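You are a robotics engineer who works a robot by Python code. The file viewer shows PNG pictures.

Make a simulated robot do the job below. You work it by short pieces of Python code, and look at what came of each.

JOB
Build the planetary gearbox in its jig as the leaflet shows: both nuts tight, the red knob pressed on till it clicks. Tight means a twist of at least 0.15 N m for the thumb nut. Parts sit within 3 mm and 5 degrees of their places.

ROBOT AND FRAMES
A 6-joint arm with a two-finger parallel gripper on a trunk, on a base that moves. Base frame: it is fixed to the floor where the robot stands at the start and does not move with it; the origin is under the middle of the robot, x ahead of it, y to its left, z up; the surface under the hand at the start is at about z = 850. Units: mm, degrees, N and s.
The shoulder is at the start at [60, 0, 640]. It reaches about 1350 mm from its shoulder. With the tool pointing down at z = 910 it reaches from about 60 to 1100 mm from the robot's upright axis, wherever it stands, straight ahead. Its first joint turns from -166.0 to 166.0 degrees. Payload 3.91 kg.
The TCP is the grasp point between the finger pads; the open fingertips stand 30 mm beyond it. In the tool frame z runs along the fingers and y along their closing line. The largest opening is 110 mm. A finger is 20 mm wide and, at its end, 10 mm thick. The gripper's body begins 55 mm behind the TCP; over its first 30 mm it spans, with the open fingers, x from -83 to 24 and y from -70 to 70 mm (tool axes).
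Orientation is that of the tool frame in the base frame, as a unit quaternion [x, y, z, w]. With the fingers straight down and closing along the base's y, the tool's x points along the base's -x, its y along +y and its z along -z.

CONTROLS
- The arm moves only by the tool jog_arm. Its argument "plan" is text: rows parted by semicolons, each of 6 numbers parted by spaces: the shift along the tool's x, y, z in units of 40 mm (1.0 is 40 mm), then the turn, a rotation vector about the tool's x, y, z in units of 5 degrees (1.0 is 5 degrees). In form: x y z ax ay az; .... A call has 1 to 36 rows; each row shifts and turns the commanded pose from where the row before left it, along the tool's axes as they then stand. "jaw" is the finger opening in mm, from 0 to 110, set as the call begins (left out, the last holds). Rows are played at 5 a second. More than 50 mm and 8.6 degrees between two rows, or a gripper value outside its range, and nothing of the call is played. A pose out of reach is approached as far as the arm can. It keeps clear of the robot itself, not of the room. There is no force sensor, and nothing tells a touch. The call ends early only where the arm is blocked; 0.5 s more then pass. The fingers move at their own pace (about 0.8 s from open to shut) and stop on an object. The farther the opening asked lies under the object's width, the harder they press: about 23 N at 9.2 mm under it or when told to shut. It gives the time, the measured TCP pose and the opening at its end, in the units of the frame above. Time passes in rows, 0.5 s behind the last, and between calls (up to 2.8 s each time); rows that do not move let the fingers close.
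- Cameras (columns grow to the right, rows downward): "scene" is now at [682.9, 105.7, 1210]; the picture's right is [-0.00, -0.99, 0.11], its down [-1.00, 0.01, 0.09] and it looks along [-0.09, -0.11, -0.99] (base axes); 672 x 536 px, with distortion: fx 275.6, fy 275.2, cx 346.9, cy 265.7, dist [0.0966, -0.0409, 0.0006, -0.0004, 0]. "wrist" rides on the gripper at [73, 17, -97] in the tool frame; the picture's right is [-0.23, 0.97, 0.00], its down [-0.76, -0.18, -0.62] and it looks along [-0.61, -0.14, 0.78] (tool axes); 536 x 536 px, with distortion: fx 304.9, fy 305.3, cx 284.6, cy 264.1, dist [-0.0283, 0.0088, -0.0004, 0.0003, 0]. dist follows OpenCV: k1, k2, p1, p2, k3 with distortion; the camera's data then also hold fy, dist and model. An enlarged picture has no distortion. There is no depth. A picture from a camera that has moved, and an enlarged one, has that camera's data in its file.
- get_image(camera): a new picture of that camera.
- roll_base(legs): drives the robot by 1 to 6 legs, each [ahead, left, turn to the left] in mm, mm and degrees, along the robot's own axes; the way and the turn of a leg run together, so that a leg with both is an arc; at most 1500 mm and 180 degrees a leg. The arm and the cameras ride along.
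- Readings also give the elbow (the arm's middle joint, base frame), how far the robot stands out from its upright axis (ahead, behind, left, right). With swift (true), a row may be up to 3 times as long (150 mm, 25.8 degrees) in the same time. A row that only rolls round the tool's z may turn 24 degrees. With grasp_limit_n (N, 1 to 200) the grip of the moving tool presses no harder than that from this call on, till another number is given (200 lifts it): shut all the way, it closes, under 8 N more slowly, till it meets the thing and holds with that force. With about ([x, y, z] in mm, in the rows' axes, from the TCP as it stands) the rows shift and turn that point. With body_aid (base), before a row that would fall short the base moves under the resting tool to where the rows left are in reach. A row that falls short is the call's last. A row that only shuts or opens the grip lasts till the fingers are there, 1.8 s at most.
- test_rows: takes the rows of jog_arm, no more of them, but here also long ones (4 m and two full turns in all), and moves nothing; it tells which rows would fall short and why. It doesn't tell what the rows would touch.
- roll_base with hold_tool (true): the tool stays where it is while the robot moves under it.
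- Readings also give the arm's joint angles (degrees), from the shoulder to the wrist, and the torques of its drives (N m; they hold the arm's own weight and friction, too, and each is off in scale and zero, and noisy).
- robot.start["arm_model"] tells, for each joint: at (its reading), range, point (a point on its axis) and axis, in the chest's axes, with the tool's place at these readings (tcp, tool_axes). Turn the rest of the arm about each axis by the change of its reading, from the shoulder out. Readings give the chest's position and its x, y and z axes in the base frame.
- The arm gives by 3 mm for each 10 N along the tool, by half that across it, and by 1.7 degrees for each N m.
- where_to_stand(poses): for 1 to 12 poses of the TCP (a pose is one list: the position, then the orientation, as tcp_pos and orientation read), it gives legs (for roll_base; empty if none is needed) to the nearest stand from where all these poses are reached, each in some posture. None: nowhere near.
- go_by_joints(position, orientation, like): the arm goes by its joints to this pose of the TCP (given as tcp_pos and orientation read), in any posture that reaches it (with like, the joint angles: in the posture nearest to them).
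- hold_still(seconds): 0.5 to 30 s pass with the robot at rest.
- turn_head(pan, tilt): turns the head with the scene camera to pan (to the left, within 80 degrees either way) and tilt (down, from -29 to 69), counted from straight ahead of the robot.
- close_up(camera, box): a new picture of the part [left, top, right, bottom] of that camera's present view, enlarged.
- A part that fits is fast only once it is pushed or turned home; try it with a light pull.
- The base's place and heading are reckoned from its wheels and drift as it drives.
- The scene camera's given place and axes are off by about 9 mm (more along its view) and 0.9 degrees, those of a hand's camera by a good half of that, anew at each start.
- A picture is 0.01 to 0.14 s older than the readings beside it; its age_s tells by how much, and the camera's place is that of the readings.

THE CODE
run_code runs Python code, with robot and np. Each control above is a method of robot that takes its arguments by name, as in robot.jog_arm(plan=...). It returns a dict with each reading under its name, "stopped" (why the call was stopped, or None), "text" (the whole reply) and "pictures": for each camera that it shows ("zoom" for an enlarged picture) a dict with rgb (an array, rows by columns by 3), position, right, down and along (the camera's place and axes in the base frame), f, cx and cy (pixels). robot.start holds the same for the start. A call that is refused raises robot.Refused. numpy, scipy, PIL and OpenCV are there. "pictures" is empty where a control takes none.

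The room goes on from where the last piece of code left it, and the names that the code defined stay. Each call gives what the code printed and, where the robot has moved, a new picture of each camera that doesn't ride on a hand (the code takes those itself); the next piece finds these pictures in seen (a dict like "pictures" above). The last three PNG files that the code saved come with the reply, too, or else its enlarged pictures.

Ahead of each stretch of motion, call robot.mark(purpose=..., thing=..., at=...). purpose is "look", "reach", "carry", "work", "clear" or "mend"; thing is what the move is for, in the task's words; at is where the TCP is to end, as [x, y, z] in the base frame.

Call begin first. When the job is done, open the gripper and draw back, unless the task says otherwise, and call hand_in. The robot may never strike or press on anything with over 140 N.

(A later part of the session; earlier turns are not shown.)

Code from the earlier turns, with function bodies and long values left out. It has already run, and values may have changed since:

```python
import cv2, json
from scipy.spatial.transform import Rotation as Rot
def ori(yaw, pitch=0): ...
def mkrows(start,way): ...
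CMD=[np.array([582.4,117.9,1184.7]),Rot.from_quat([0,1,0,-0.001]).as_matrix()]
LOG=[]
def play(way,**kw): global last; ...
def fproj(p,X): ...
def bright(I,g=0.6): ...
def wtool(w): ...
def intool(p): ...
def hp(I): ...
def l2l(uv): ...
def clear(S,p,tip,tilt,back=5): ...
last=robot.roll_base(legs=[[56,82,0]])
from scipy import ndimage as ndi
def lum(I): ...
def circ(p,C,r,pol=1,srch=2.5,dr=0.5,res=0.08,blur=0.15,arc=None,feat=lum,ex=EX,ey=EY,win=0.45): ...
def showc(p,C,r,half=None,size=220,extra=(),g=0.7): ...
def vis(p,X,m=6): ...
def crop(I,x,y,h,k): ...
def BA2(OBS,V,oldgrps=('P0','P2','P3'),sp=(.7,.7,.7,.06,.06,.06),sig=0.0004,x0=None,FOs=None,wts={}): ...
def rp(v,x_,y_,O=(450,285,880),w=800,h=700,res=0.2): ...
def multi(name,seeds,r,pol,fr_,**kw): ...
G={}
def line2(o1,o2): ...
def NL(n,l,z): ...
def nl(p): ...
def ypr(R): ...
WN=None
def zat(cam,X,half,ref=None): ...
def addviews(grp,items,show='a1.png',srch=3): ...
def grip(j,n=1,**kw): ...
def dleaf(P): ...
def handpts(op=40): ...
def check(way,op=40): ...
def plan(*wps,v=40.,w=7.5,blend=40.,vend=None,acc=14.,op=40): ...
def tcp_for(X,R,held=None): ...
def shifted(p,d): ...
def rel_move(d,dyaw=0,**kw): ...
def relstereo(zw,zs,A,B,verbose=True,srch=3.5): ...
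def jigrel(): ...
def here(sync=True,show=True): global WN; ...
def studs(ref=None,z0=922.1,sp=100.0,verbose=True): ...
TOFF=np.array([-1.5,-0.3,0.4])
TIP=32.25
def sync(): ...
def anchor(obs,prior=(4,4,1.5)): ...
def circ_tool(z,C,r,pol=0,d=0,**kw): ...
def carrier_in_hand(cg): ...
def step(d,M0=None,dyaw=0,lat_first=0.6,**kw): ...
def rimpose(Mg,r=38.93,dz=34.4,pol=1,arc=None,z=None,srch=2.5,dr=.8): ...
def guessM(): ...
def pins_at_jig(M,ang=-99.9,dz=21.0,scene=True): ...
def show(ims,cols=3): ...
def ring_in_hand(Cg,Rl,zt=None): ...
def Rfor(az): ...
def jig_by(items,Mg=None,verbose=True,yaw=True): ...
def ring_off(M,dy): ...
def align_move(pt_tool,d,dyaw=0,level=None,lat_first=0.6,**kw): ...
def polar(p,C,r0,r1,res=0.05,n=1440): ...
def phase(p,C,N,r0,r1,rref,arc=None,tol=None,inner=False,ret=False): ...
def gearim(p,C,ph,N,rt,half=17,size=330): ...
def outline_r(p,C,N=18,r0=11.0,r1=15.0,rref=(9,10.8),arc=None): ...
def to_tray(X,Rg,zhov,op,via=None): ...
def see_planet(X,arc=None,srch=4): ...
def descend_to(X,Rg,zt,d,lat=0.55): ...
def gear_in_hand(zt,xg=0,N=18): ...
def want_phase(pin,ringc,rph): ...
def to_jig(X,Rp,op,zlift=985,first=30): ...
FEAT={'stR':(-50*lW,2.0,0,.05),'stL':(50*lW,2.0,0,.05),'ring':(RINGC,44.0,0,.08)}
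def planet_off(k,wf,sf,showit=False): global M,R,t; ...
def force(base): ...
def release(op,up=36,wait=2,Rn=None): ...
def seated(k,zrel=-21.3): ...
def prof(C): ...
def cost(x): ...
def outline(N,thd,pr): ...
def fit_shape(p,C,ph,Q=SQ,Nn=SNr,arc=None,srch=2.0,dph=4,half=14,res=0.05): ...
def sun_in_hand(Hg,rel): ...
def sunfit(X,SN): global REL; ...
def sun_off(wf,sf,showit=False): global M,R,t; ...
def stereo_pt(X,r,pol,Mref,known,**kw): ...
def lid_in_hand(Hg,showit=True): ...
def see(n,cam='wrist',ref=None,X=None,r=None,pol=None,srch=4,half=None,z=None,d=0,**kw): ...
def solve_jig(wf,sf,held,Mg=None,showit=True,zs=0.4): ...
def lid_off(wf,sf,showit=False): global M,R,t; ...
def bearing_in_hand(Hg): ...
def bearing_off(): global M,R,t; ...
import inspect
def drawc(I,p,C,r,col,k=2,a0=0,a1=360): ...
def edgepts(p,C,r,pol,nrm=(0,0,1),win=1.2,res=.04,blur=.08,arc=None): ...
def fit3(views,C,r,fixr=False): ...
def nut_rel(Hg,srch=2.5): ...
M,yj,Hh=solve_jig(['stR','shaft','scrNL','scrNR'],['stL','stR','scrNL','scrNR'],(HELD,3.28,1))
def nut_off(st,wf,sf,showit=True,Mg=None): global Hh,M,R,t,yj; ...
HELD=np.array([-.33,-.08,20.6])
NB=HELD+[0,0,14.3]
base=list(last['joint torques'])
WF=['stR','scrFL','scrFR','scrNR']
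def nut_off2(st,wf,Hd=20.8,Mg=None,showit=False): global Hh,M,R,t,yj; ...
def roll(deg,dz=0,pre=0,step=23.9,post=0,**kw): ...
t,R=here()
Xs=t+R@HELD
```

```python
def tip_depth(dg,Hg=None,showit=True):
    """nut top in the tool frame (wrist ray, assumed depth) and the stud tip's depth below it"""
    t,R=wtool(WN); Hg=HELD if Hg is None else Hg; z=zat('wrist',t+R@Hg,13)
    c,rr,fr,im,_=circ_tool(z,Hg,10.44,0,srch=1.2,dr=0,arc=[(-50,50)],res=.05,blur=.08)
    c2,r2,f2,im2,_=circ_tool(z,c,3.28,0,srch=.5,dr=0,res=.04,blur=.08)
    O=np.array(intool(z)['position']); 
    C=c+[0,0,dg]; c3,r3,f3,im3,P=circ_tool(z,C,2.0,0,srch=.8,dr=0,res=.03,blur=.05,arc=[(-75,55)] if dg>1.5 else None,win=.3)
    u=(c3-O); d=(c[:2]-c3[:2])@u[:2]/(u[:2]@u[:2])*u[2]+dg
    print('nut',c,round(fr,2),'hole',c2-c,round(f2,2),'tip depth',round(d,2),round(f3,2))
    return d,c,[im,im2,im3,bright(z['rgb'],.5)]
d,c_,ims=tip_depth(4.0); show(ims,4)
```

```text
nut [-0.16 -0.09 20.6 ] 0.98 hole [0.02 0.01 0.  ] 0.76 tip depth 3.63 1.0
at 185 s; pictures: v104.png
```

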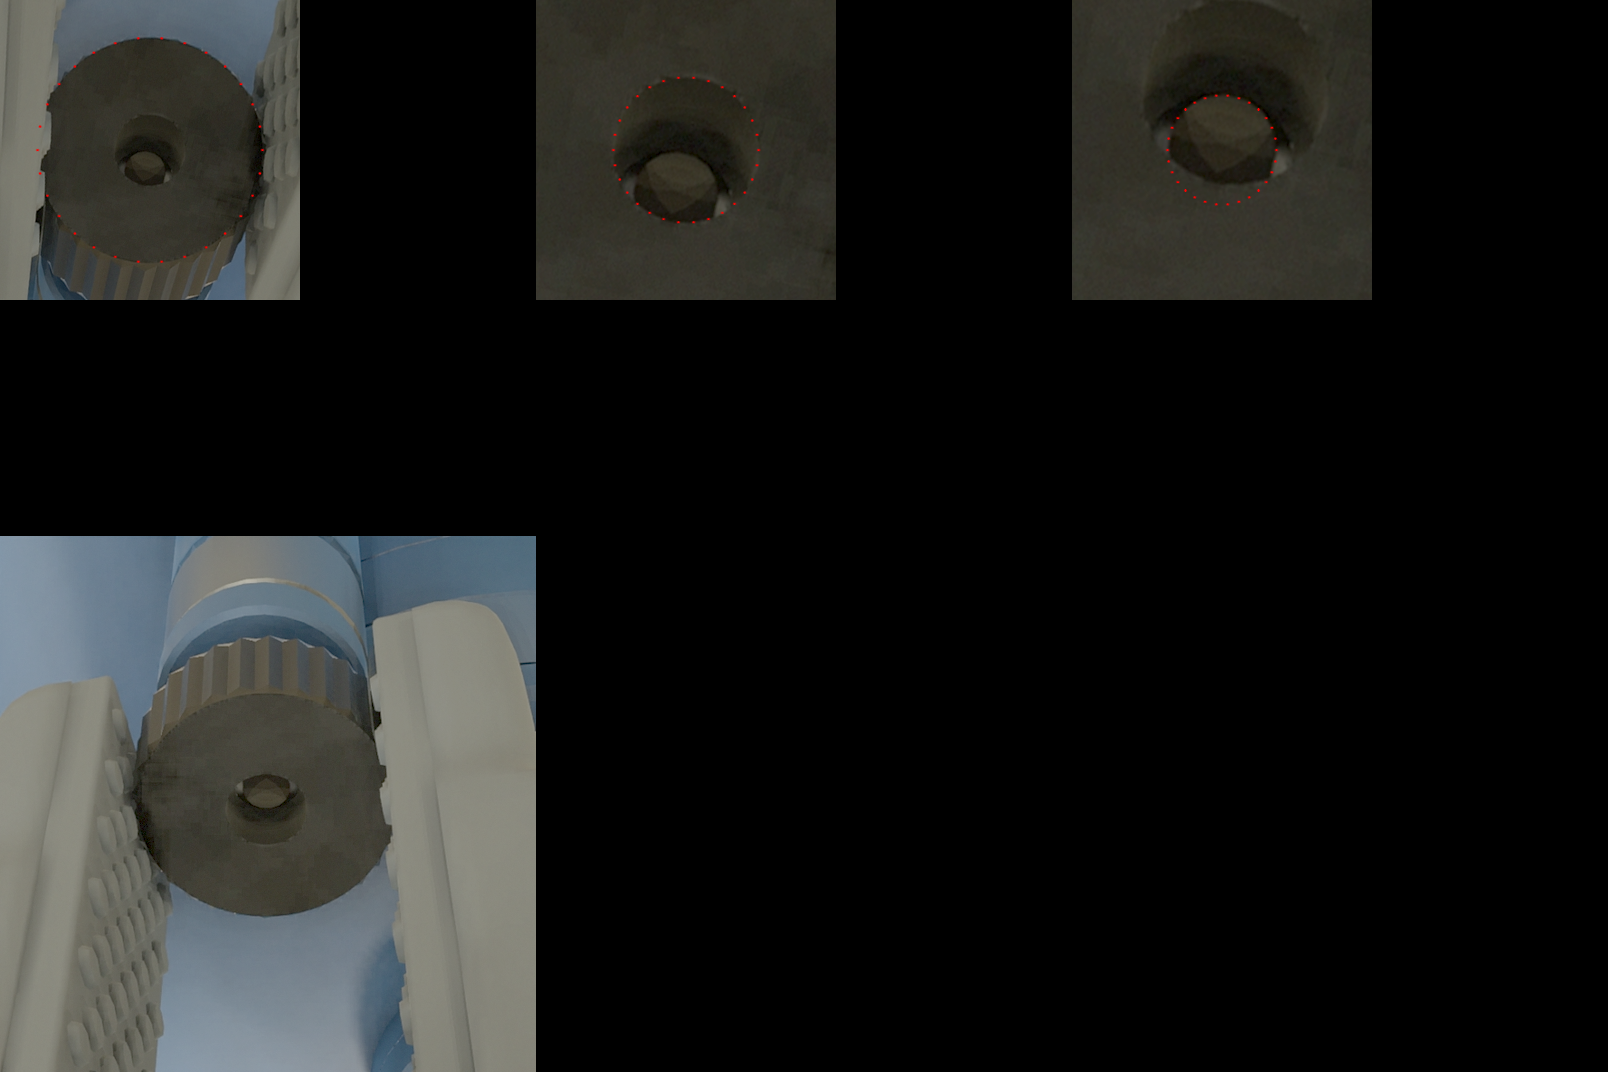

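```python
roll(-315,pre=1,jaw=29)
t,R=here(); d,c_,ims0=tip_depth(3.6)
roll(320,dz=0.5,pre=1,jaw=0); force(base)
t,R=here(); d,c_,ims=tip_depth(2.8); show(ims0[2:]+ims[2:],4)
```

```text
t 189.3 tcp [458.6 333.1 943.8] err [ 0.54 -0.77 -3.11] rot [-0.08  0.26  0.09] open 28.9 tq [-0.56, -8.29, -0.12, -18.48, -0.06, 0.25, -0.13]
wrist-derived [457.61 331.92 945.89] yaw/lean [-164.53    0.03   -0.1 ] | vs cmd [-0.45 -1.95 -1.03]
nut [-0.54 -0.65 20.6 ] 0.92 hole [0.17 0.01 0.  ] 0.94 tip depth 3.85 1.0
t 193.8 tcp [458.9 333.7 943.2] err [ 1.29  1.78 -2.19] rot [ 0.01 -0.28 -0.19] open 21.2 tq [-0.51, -9.12, 0.54, -17.11, 0.65, 0.49, -0.07]
force rad/tan/up [ 0.4 -2.2  0.2]
wrist-derived [457.45 333.23 943.75] yaw/lean [-124.78    0.24    0.04] | vs cmd [-0.16  1.32 -1.64]
nut [-0.68 -0.31 20.6 ] 0.96 hole [ 0.09 -0.1   0.  ] 0.67 tip depth 2.99 1.0
at 194 s; pictures: scene, v105.png
```

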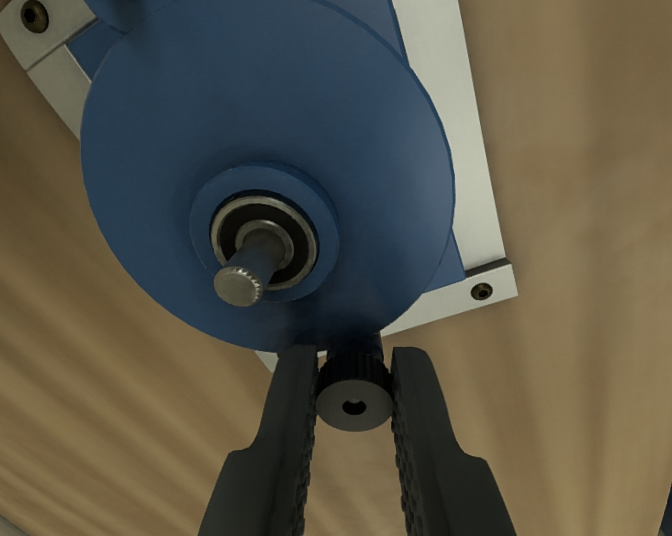

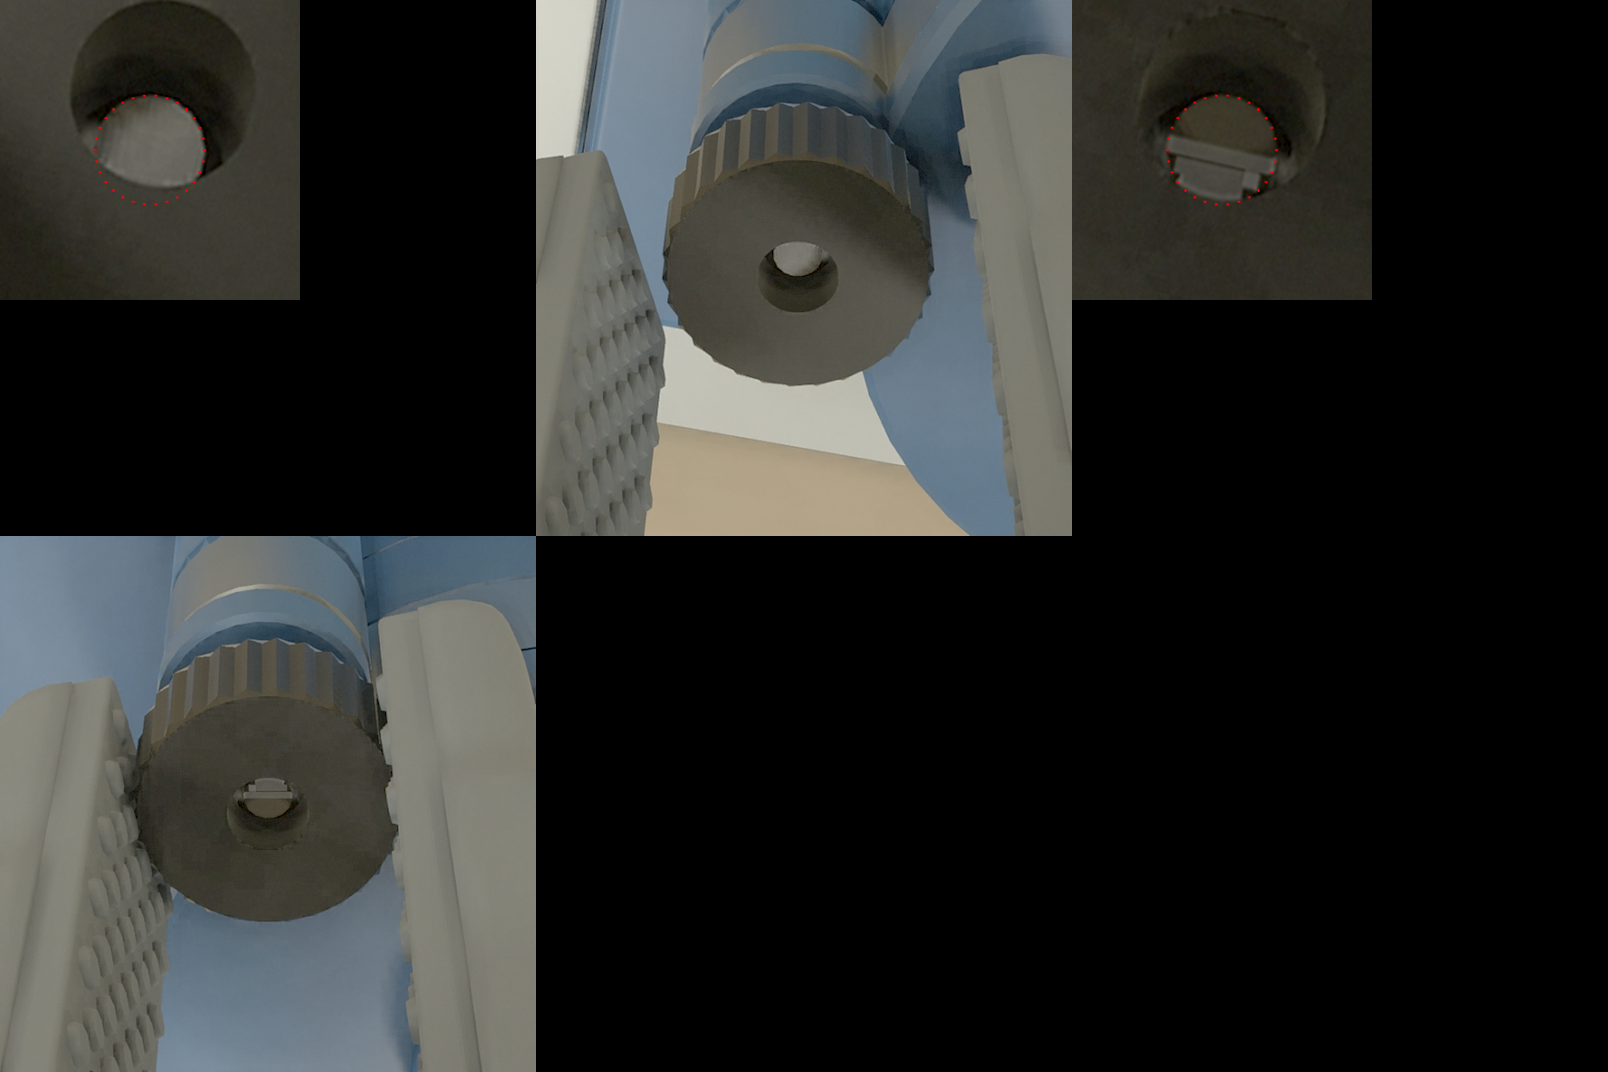

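```python
ims=[]
for dg in (2.1,1.25):
    roll(-320,pre=1,jaw=29)
    roll(320,pre=1,jaw=0); force(base)
    t,R=here(); d,c_,im=tip_depth(dg); ims+=im[2:]
    if abs(d-dg)>0.45 or abs(last['joint torques'][6]+0.1)>0.2: break
show(ims,4)
```

```text
t 197.9 tcp [458.6 334.  943.8] err [1.15 0.77 0.05] rot [-0.04  0.24  0.3 ] open 29.0 tq [-0.86, -8.12, 0.45, -17.22, -0.08, 0.35, 0.01]
t 201.7 tcp [459.3 333.7 943.4] err [ 1.85  0.47 -0.35] rot [-0.04 -0.01  0.22] open 20.7 tq [-0.12, -12.89, 0.13, -18.15, -0.36, 1.31, -0.19]
force rad/tan/up [ 4.3  1.1 -4.4]
wrist-derived [458.67 333.4  943.89] yaw/lean [-124.68    0.26    0.09] | vs cmd [1.22 0.17 0.15]
nut [-1.2  -0.29 20.6 ] 1.0 hole [ 0.05 -0.12  0.  ] 0.63 tip depth 2.11 1.0
t 205.6 tcp [458.2 333.9 944.4] err [-0.47  0.5   0.51] rot [ 0.26  0.31 -0.15] open 28.8 tq [-0.57, -8.93, 0.69, -17.46, 0.03, 0.27, -0.17]
t 209.5 tcp [458.  333.8 943.9] err [-0.67  0.4   0.01] rot [-0.5   0.31 -0.14] open 20.8 tq [-1.96, -8.32, 0.44, -19.73, 1.04, -1.11, -0.08]
force rad/tan/up [-6.  -4.5 -1.1]
wrist-derived [456.73 332.22 944.26] yaw/lean [-124.83   -0.03   -0.46] | vs cmd [-1.94 -1.18  0.37]
nut [ 0.7  -0.08 20.6 ] 1.0 hole [ 0.   -0.02  0.  ] 0.67 tip depth 0.89 1.0
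at 210 s; pictures: scene, v106.png
```

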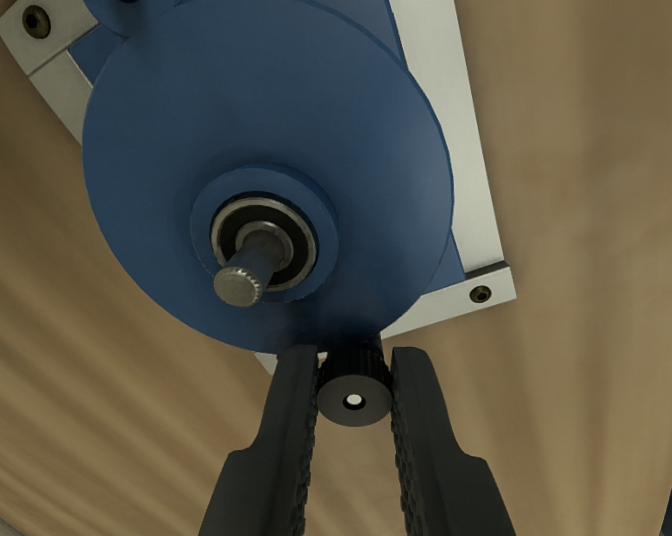

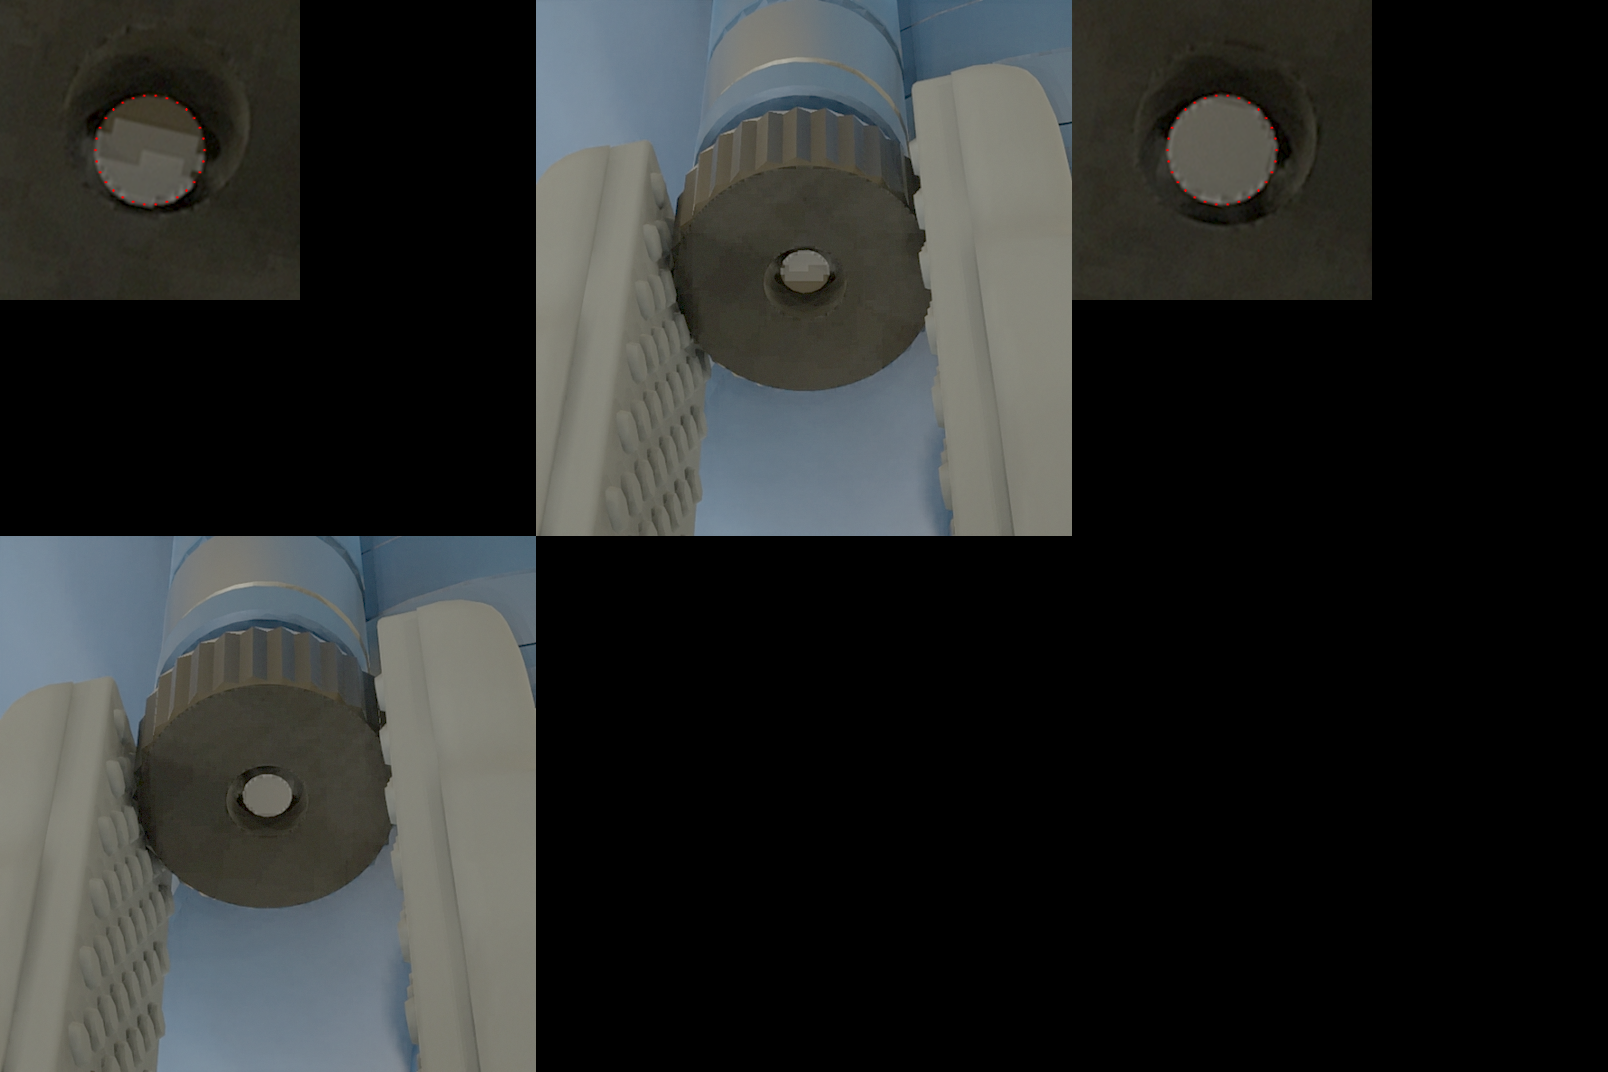

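```python
def knurl(c):
    t,R=wtool(WN); z=zat('wrist',t+R@c,13); p=intool(z)
    A=np.radians(np.arange(-38,50,.25)); prof=0
    for dz_ in (2,3.5,5,6.5):
        P=c+np.c_[10.8*np.cos(A),10.8*np.sin(A),0*A+dz_]; uv=fproj(p,P); prof=prof+ndi.map_coordinates(lum(z['rgb'].astype(np.float32)),[uv[:,1],uv[:,0]],order=1)
    prof=prof-ndi.gaussian_filter1d(prof,30); prof*=np.hanning(len(A))
    N=np.arange(20,44); F=np.array([(prof*np.exp(-1j*n*A)).sum() for n in N]); k=np.abs(F).argmax()
    f=F[N==30][0]; return int(N[k]),round(float(-np.degrees(np.angle(f))/30),2)
roll(-320,pre=1,jaw=29)
roll(100,pre=1,jaw=0); force(base)
t,R=here(); d,c_,im=tip_depth(.8); print(knurl(c_)); ims=im[2:]
show(ims,4)
```

```text
t 213.4 tcp [458.2 333.1 944.8] err [1.47 0.88 0.54] rot [ 0.46 -0.03  0.12] open 28.7 tq [0.06, -8.36, 0.29, -16.9, 0.09, 0.2, -0.13]
t 215.5 tcp [459.2 333.3 945.5] err [2.47 1.08 1.24] rot [ 0.54  0.05 -0.06] open 21.0 tq [-0.12, -8.3, 0.17, -17.46, 0.11, 0.12, -0.08]
force rad/tan/up [-1.3 -0.3  0.6]
wrist-derived [458.63 332.44 945.65] yaw/lean [95.13 -0.09  0.03] | vs cmd [1.9  0.22 1.38]
nut [ 1.1   0.13 20.6 ] 0.96 hole [-0.07 -0.01  0.  ] 0.91 tip depth 0.42 1.0
(28, 0.81)
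at 216 s; pictures: scene, v107.png
```

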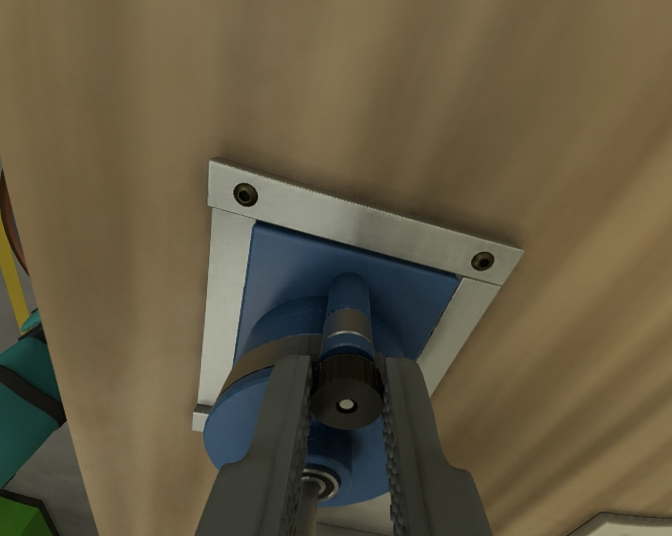

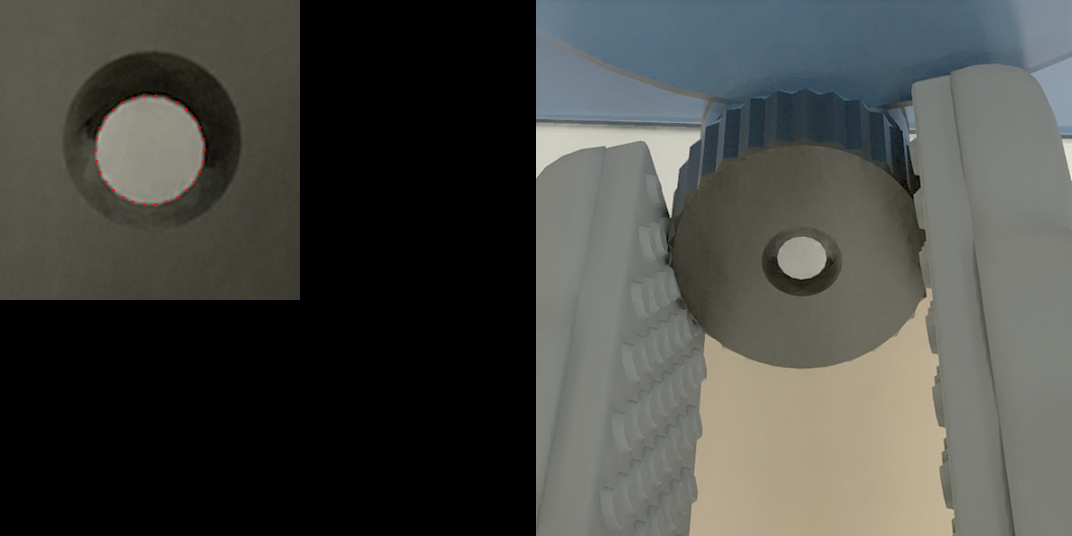

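```python
src=inspect.getsource(knurl).replace('N==30','N==28').replace('/30)','/28)'); exec(src)
k0=knurl(c_); print(k0); ims=[]
for i in range(3):
    roll(71); t,R=here(show=False); d,c_,im=tip_depth(max(d-.2,-.5)); k1=knurl(c_); print('knurl',k1,'J7',last['joint torques'][6]); ims+=im[3:]
    if abs(last['joint torques'][6]+0.1)>0.2 or abs((k1[1]-k0[1]+6.43)%12.86-6.43)>1.5: break
show(ims,3)
```

```text
(28, 1.21)
t 216.9 tcp [459.7 333.  945.3] err [ 1.07  0.56 -0.35] rot [ 0.06  0.05 -0.01] open 21.0 tq [-1.66, -8.2, -0.11, -17.4, 0.98, -0.12, -0.35]
nut [ 1.15  0.09 20.6 ] 1.0 hole [-0.09  0.03  0.  ] 0.66 tip depth 0.2 1.0
knurl (28, 3.63) J7 -0.35
at 217 s; pictures: scene, v108.png
```

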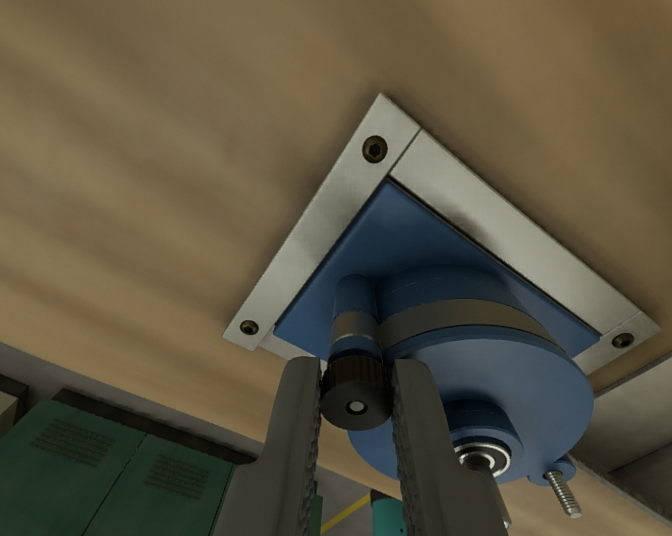

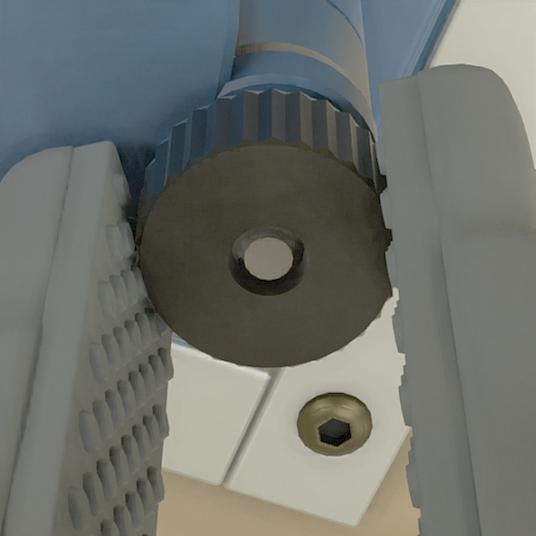

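```python
def tq(n=12):
    Q=[]
    for i in range(n):
        r_=robot.get_image(camera='wrist')
        if 'joint torques' not in r_: print(r_.keys()); return
        Q.append(r_['joint torques'])
    Q=np.array(Q); print('tq mean',Q.mean(0).round(2),'sd',Q.std(0).round(2),r_['clock']); return Q.mean(0)
tq()
print([ (l[2]['clock'],l[2]['joint torques'][6]) for l in LOG[-22:]])
print(robot.start['arm_model'])
```

```text
dict_keys(['stopped', 'text', 'taken', 'pictures'])
[(161.9, -0.16), (162.9, -0.01), (163.6, -0.05), (169.5, -0.11), (170.6, -0.16), (171.2, -0.11), (177.5, -0.13), (179.0, -0.14), (179.9, -0.1), (180.5, -0.12), (181.2, -0.03), (181.9, -0.02), (185.4, -0.21), (189.3, -0.13), (193.8, -0.07), (197.9, 0.01), (201.7, -0.19), (205.6, -0.17), (209.5, -0.08), (213.4, -0.13), (215.5, -0.08), (216.9, -0.35)]
{'at': [-12.71, -3.94, 0.0, 82.21, -0.02, 101.64, 12.73], 'range': [[-164.0, 164.0], [-84.0, 118.0], [0.0, 0.0], [2.0, 147.0], [-164.0, 164.0], [-115.0, 115.0], [-172.0, 172.0]], 'point': [[-1.3, -0.2, -149.3], [-1.7, -0.2, 0.7], [-14.0, -3.0, 178.1], [2.1, 0.7, 595.3], [160.0, 36.4, 676.6], [515.1, 116.5, 753.2], [515.4, 116.6, 683.2]], 'axis': [[0.0026, 0.0004, -1.0], [-0.2201, 0.9755, -0.0002], [0.0, 0.0, 0.0], [-0.2201, 0.9755, -0.0002], [0.9546, 0.2154, 0.2059], [-0.22, 0.9755, -0.0006], [0.0042, 0.0004, -1.0]], 'slides': [False, False, False, False, False, False, False], 'tcp': [516.0, 116.6, 548.2], 'tool_axes': [[-1.0, 0.0003, -0.0042], [0.0003, 1.0, 0.0004], [0.0042, 0.0004, -1.0]]}
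at 217 s; pictures: none, as the robot has not moved
```

```python
def knurl(c):
    t,R=wtool(WN); z=zat('wrist',t+R@c,13); p=intool(z)
    A=np.radians(np.arange(-38,50,.2)); prof=0
    for dz_ in (2,3,4,5,6,7):
        P=c+np.c_[10.75*np.cos(A),10.75*np.sin(A),0*A+dz_]; uv=fproj(p,P); prof=prof+ndi.map_coordinates(lum(z['rgb'].astype(np.float32)),[uv[:,1],uv[:,0]],order=1)
    g=np.abs(ndi.gaussian_filter1d(prof,1.5,order=1))**.7; g=(g-g.mean())*np.hanning(len(A))
    f=(g*np.exp(-1j*56*A)).sum(); return round(float(-np.degrees(np.angle(f))/56),2),round(float(abs(f)/np.abs(g).sum()),2)
k0=knurl(c_); print(k0); ims=im[3:]
for i in range(2):
    roll(74); t,R=here(show=False); d,c_,im=tip_depth(max(d-.2,-.8)); k1=knurl(c_); print('knurl',k1,'J7',last['joint torques'][6],'yaw',ypr(R)); ims+=im[3:]
    if last['joint torques'][6]>0.08 or abs((k1[0]-k0[0]+3.21)%6.43-3.21)>0.8: break
show(ims,3)
```

```text
(1.56, 0.24)
t 218.3 tcp [458.9 333.  945.2] err [ 0.92 -1.07  1.14] rot [ 0.1  -0.24  0.7 ] open 20.9 tq [-0.37, -8.69, 0.29, -16.89, -0.36, 0.45, 0.07]
nut [ 0.11  0.08 20.6 ] 1.0 hole [-0.07  0.03  0.  ] 0.85 tip depth 0.13 1.0
knurl (-1.09, 0.37) J7 0.07 yaw [-49.3    0.14   0.27]
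at 218 s; pictures: scene, v109.png
```

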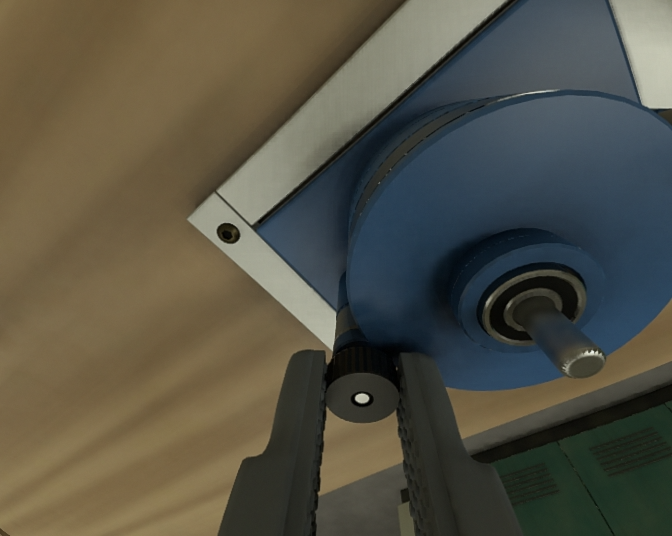

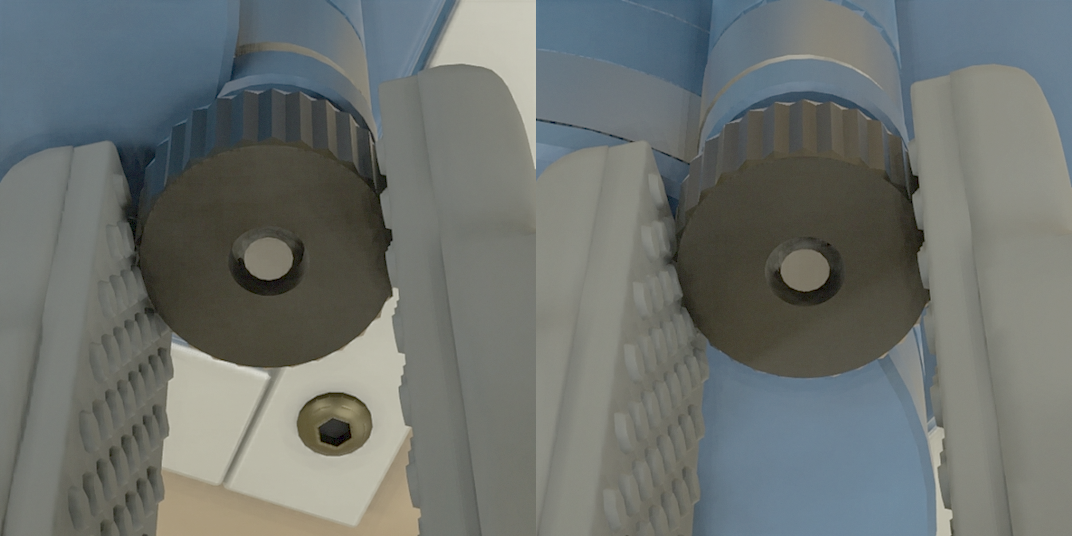

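```python
robot.mark(purpose='work',thing='tighten the first thumb nut',at=[459.2,333.4,945])
y0=ypr(R)[0]; k0=k1; ims=im[3:]
roll(21,step=8); t,R=here(show=False); d,c_,im=tip_depth(.1); k1=knurl(c_); print('knurl',k1,'shift',(k1[0]-k0[0])%6.43,'turned',y0-ypr(R)[0],'J7',last['joint torques'][6],'yaw',ypr(R)); ims+=im[3:]
show([cv2.resize(i[60:260,120:420],None,fx=3,fy=3,interpolation=cv2.INTER_CUBIC) for i in ims],2)
```

```text
t 219.6 tcp [460.3 333.  943.7] err [ 2.05 -0.57 -0.9 ] rot [-0.18  0.08 -0.32] open 21.0 tq [-0.75, -8.07, 0.09, -17.03, -0.09, 0.16, -0.04]
nut [ 0.59  0.01 20.6 ] 1.0 hole [-0.01  0.05  0.  ] 0.77 tip depth 0.19 0.86
knurl (0.8, 0.21) shift 1.8900000000000001 turned 21.260195337866826 J7 -0.04 yaw [-70.56   0.15   0.2 ]
at 220 s; pictures: scene, v110.png
```

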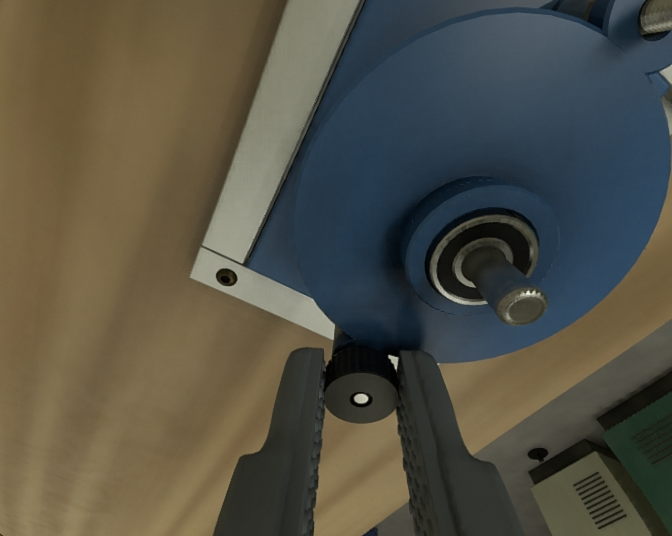

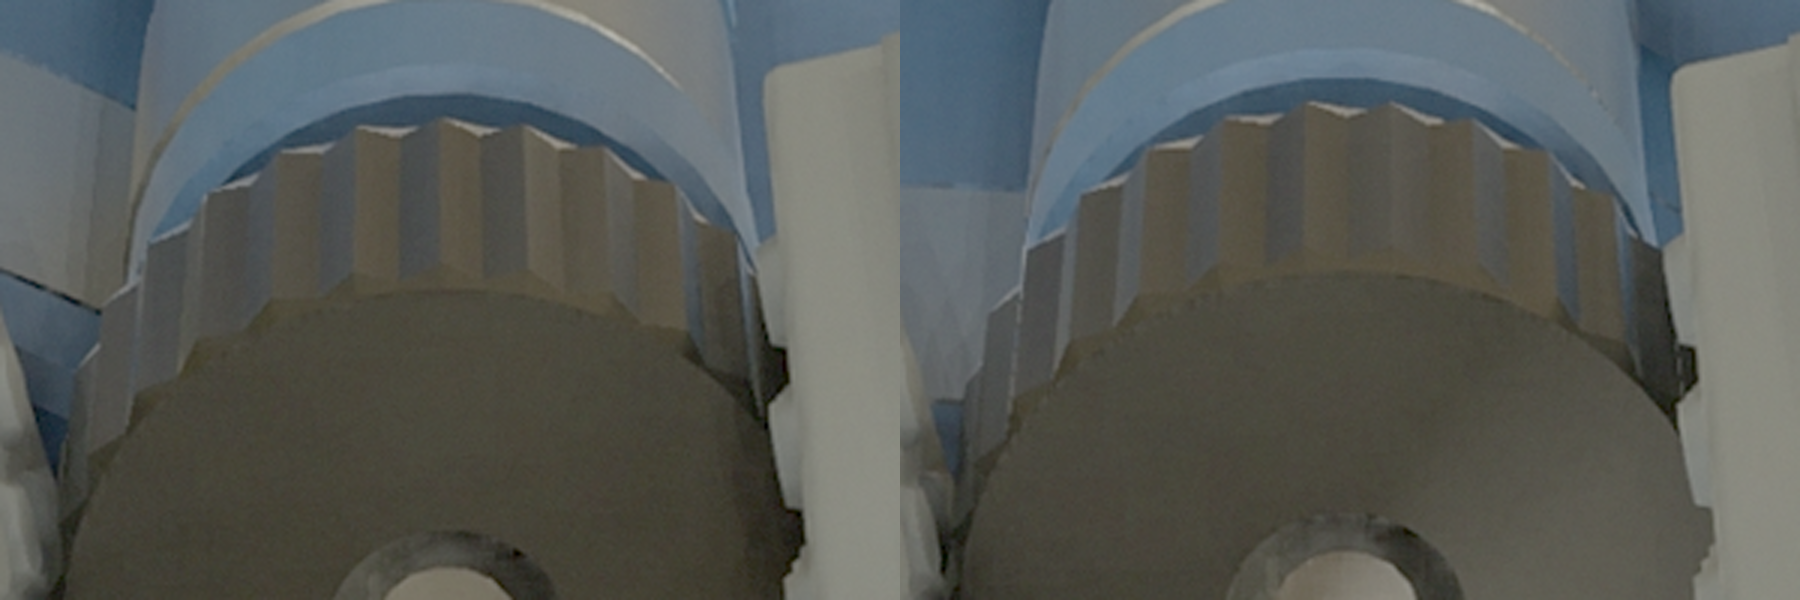

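```python
J7=np.array([l[2]['joint torques'][6] for l in LOG]); print(J7.mean().round(3),J7.std().round(3),np.sort(J7)[:5],np.sort(J7)[-5:])
def yawpic(wf):
    t,R=wtool(WN); Mg=guessM(); P=[]
    for n in wf:
        o=see('f',X=Mg+FEAT[n][0],r=FEAT[n][1],pol=FEAT[n][2],srch=4,dr=.3); P.append(R.T@(o['c']-t)); print(n,round(o['fr'],2),end=' ')
    d=P[1]-P[0]; return np.degrees(np.arctan2(d[1],d[0])),P
show([WN['rgb']],1)
a0=yawpic(['scrFL','scrNL']); y0=ypr(R)[0]; j0=last['joint angles'][6]
robot.mark(purpose='clear',thing='first thumb nut',at=[459.2,333.4,990])
grip(34); t,R=here(); a1=yawpic(['scrFL','scrNL'])
print(a0,a1,'spring',a1[0]-a0[0],ypr(R)[0]-y0,last['joint angles'][6]-j0)
```

```text
-0.091 0.073 [-0.35 -0.21 -0.21 -0.21 -0.2 ] [0.07 0.07 0.12 0.15 0.15]
scrFL 1.0 scrNL 1.0 t 220.2 tcp [460.3 333.1 943.6] err [ 3.18 -0.69 -0.68] rot [-0.11  0.08 -0.06] open 33.8 tq [0.08, -8.38, -0.11, -17.53, 0.0, 0.16, -0.05]
wrist-derived [457.19 333.84 944.21] yaw/lean [-70.59   0.09   0.18] | vs cmd [ 0.07  0.05 -0.07]
scrFL 1.0 scrNL 1.0 (np.float64(-60.509936671025635), [array([-0.76, 63.56, 86.63]), array([ 53.47, -32.32,  86.42])]) (np.float64(-60.6688107714036), [array([-0.62, 63.62, 86.46]), array([ 53.32, -32.39,  86.35])]) spring -0.15887410037796457 -0.025687748446515002 0.0
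at 220 s; pictures: scene, v111.png
```

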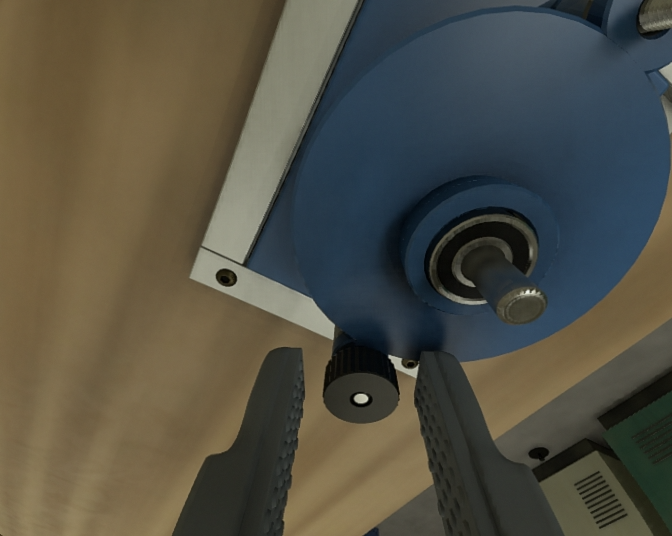

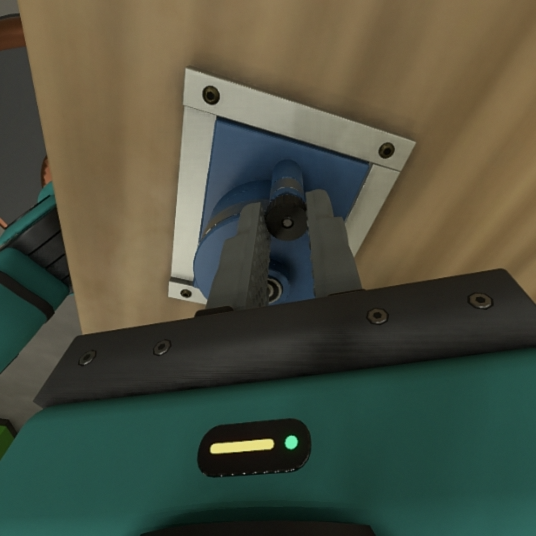

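```python
X=G['n1']; Rg=ori(80.1,0); zh=872.3+TIP+12
way=plan((np.r_[CMD[0][:2],985],CMD[1]),(NL(570,410,998),ori(10)),(NL(715,300,995),Rg),(np.r_[X[:2],975],Rg),(np.r_[X[:2],zh],Rg),blend=[22,70,70,40],vend=7,op=34,w=8.3)
print(robot.test_rows(plan=mkrows(CMD,way[:36]))['text'][:100])
robot.mark(purpose='reach',thing='second thumb nut',at=[X[0],X[1],893.5])
play(way)
t,R=here()
dz=np.array([0,0,last['tcp_pos'][2]+TOFF[2]-t[2]]); print(dz)
o=see('n1',X=X-dz,srch=5,half=15,dr=.3); print(o['c']-t,o['r'],o['fr'])
show([bright(zat('wrist',X-dz,20)['rgb'],.5),bright(zat('scene',X-dz,20)['rgb'],.5),o['im']],3)
```

```text
29 rows {'leaf': (54.8, (15, 'wcam')), 'wall': (26.9, (28, 'body')), 'forearm': (31.1, 28), 'upperarm': (32.4, 28)}
every row is in reach
t 226.9 tcp [794.5 -15.9 918.2] err [-0.08 -2.02  1.65] rot [ 0.07 -0.09  0.08] open 33.8 tq [-0.31, -36.14, -0.03, -16.74, 0.24, -0.01, -0.09]
wrist-derived [794.49 -14.45 917.42] yaw/lean [80.13  0.04 -0.02] | vs cmd [-0.09 -0.57  0.87]
[0.   0.   1.18]
[  0.64   2.25 -46.32] 3.299232928919537 1.0
at 227 s; pictures: scene, v112.png
```

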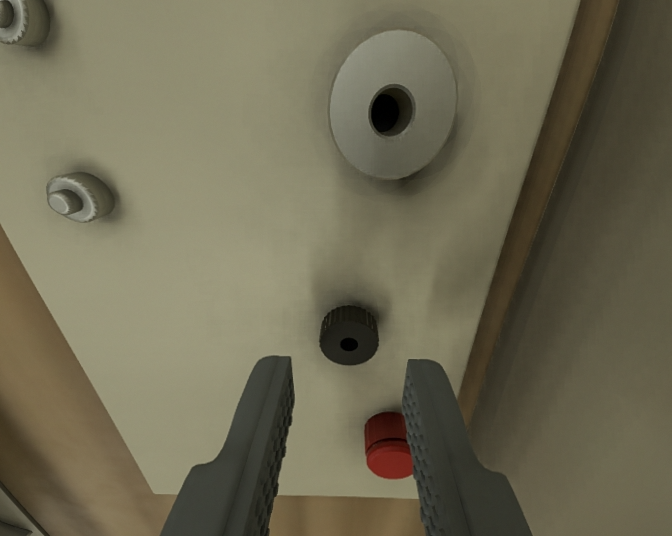

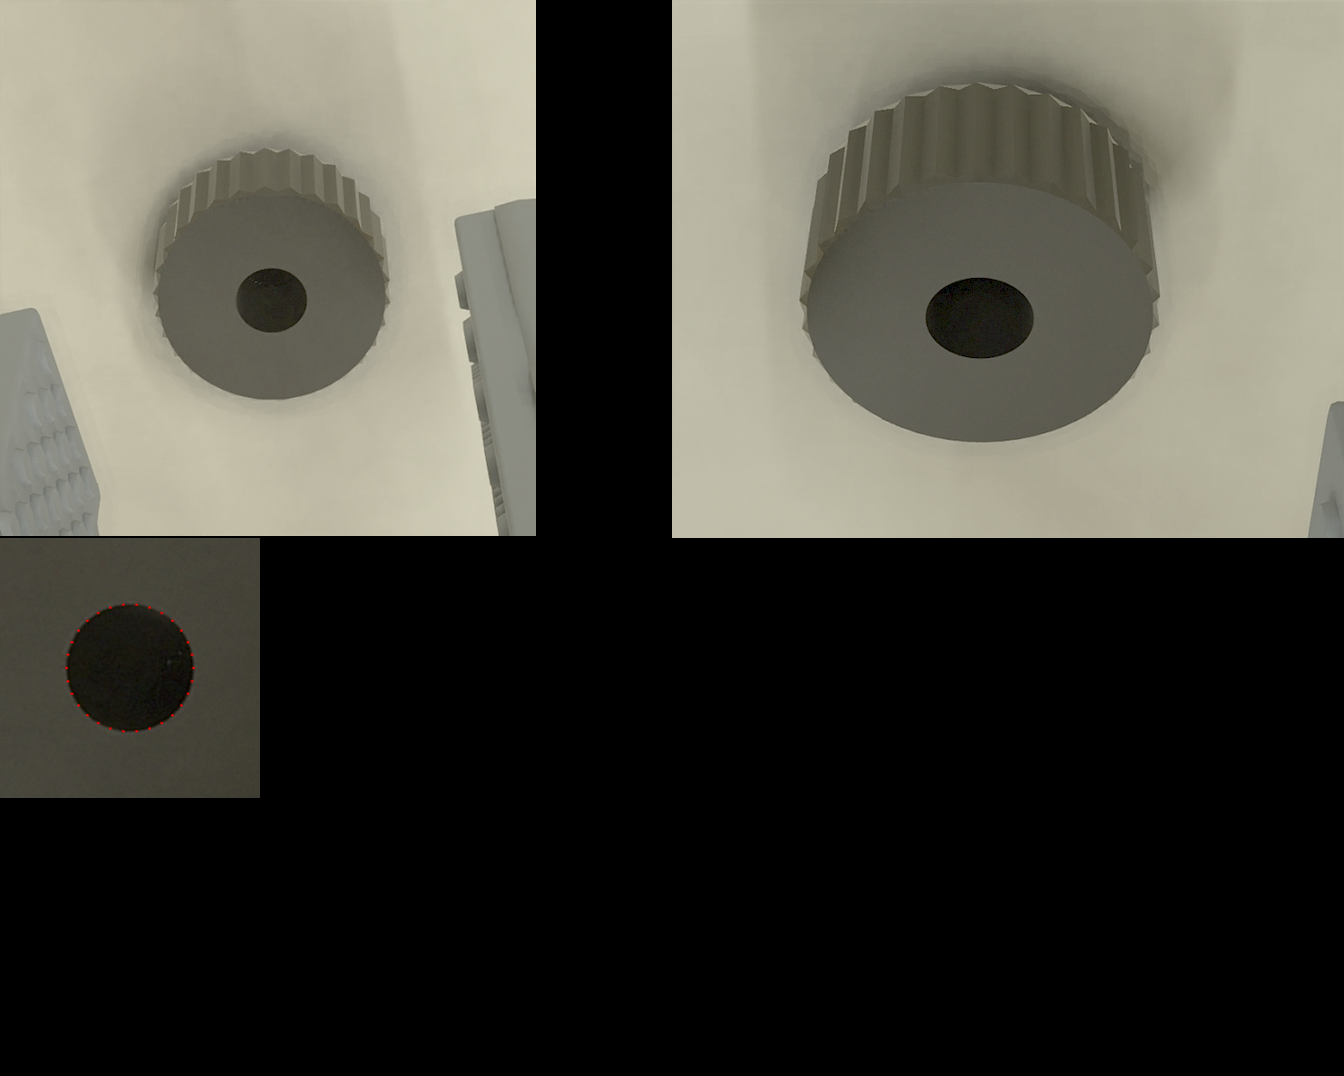

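```python
c=o['c']; O=o['p']['position']
oo=see('n1',X=c,z=o['z'],r=10.5,pol=1,srch=.4,dr=.25,arc=[(45,115)]); print(oo['c']-c,oo['r'],oo['fr'])
k=(3.285/o['r']); c1=O+(c-O)*(1+(k-1)*0.7); print(c1-t)
tg=c1-Rg@np.array([0,-0.15,21.3])
descend_to(tg,Rg,tg[2],np.zeros(3))
t,R=here()
Hg=np.array([0,-.15,last['tcp_pos'][2]+TOFF[2]-872.42])
H,o=nut_rel(Hg)
show([bright(zat('wrist',t+R@H,20)['rgb'],.5),bright(zat('scene',t+R@H,20)['rgb'],.5)],2)
```

```text
[0.01 0.06 0.  ] 10.498574456655994 1.0
[  0.55   2.03 -45.85]
t 228.2 tcp [796.5 -13.6 891.8] err [ 1.6  -1.2  -1.07] rot [0.   0.   0.08] open 33.8 tq [-0.06, -36.92, 0.33, -16.74, 0.18, 0.06, -0.08]
wrist-derived [795.66 -12.6  892.21] yaw/lean [80.11 -0.05 -0.15] | vs cmd [ 0.77 -0.2  -0.66]
nut in tool (at assumed depth) [ 0.68  0.82 19.78] 3.259 1.0
at 228 s; pictures: scene, v113.png
```

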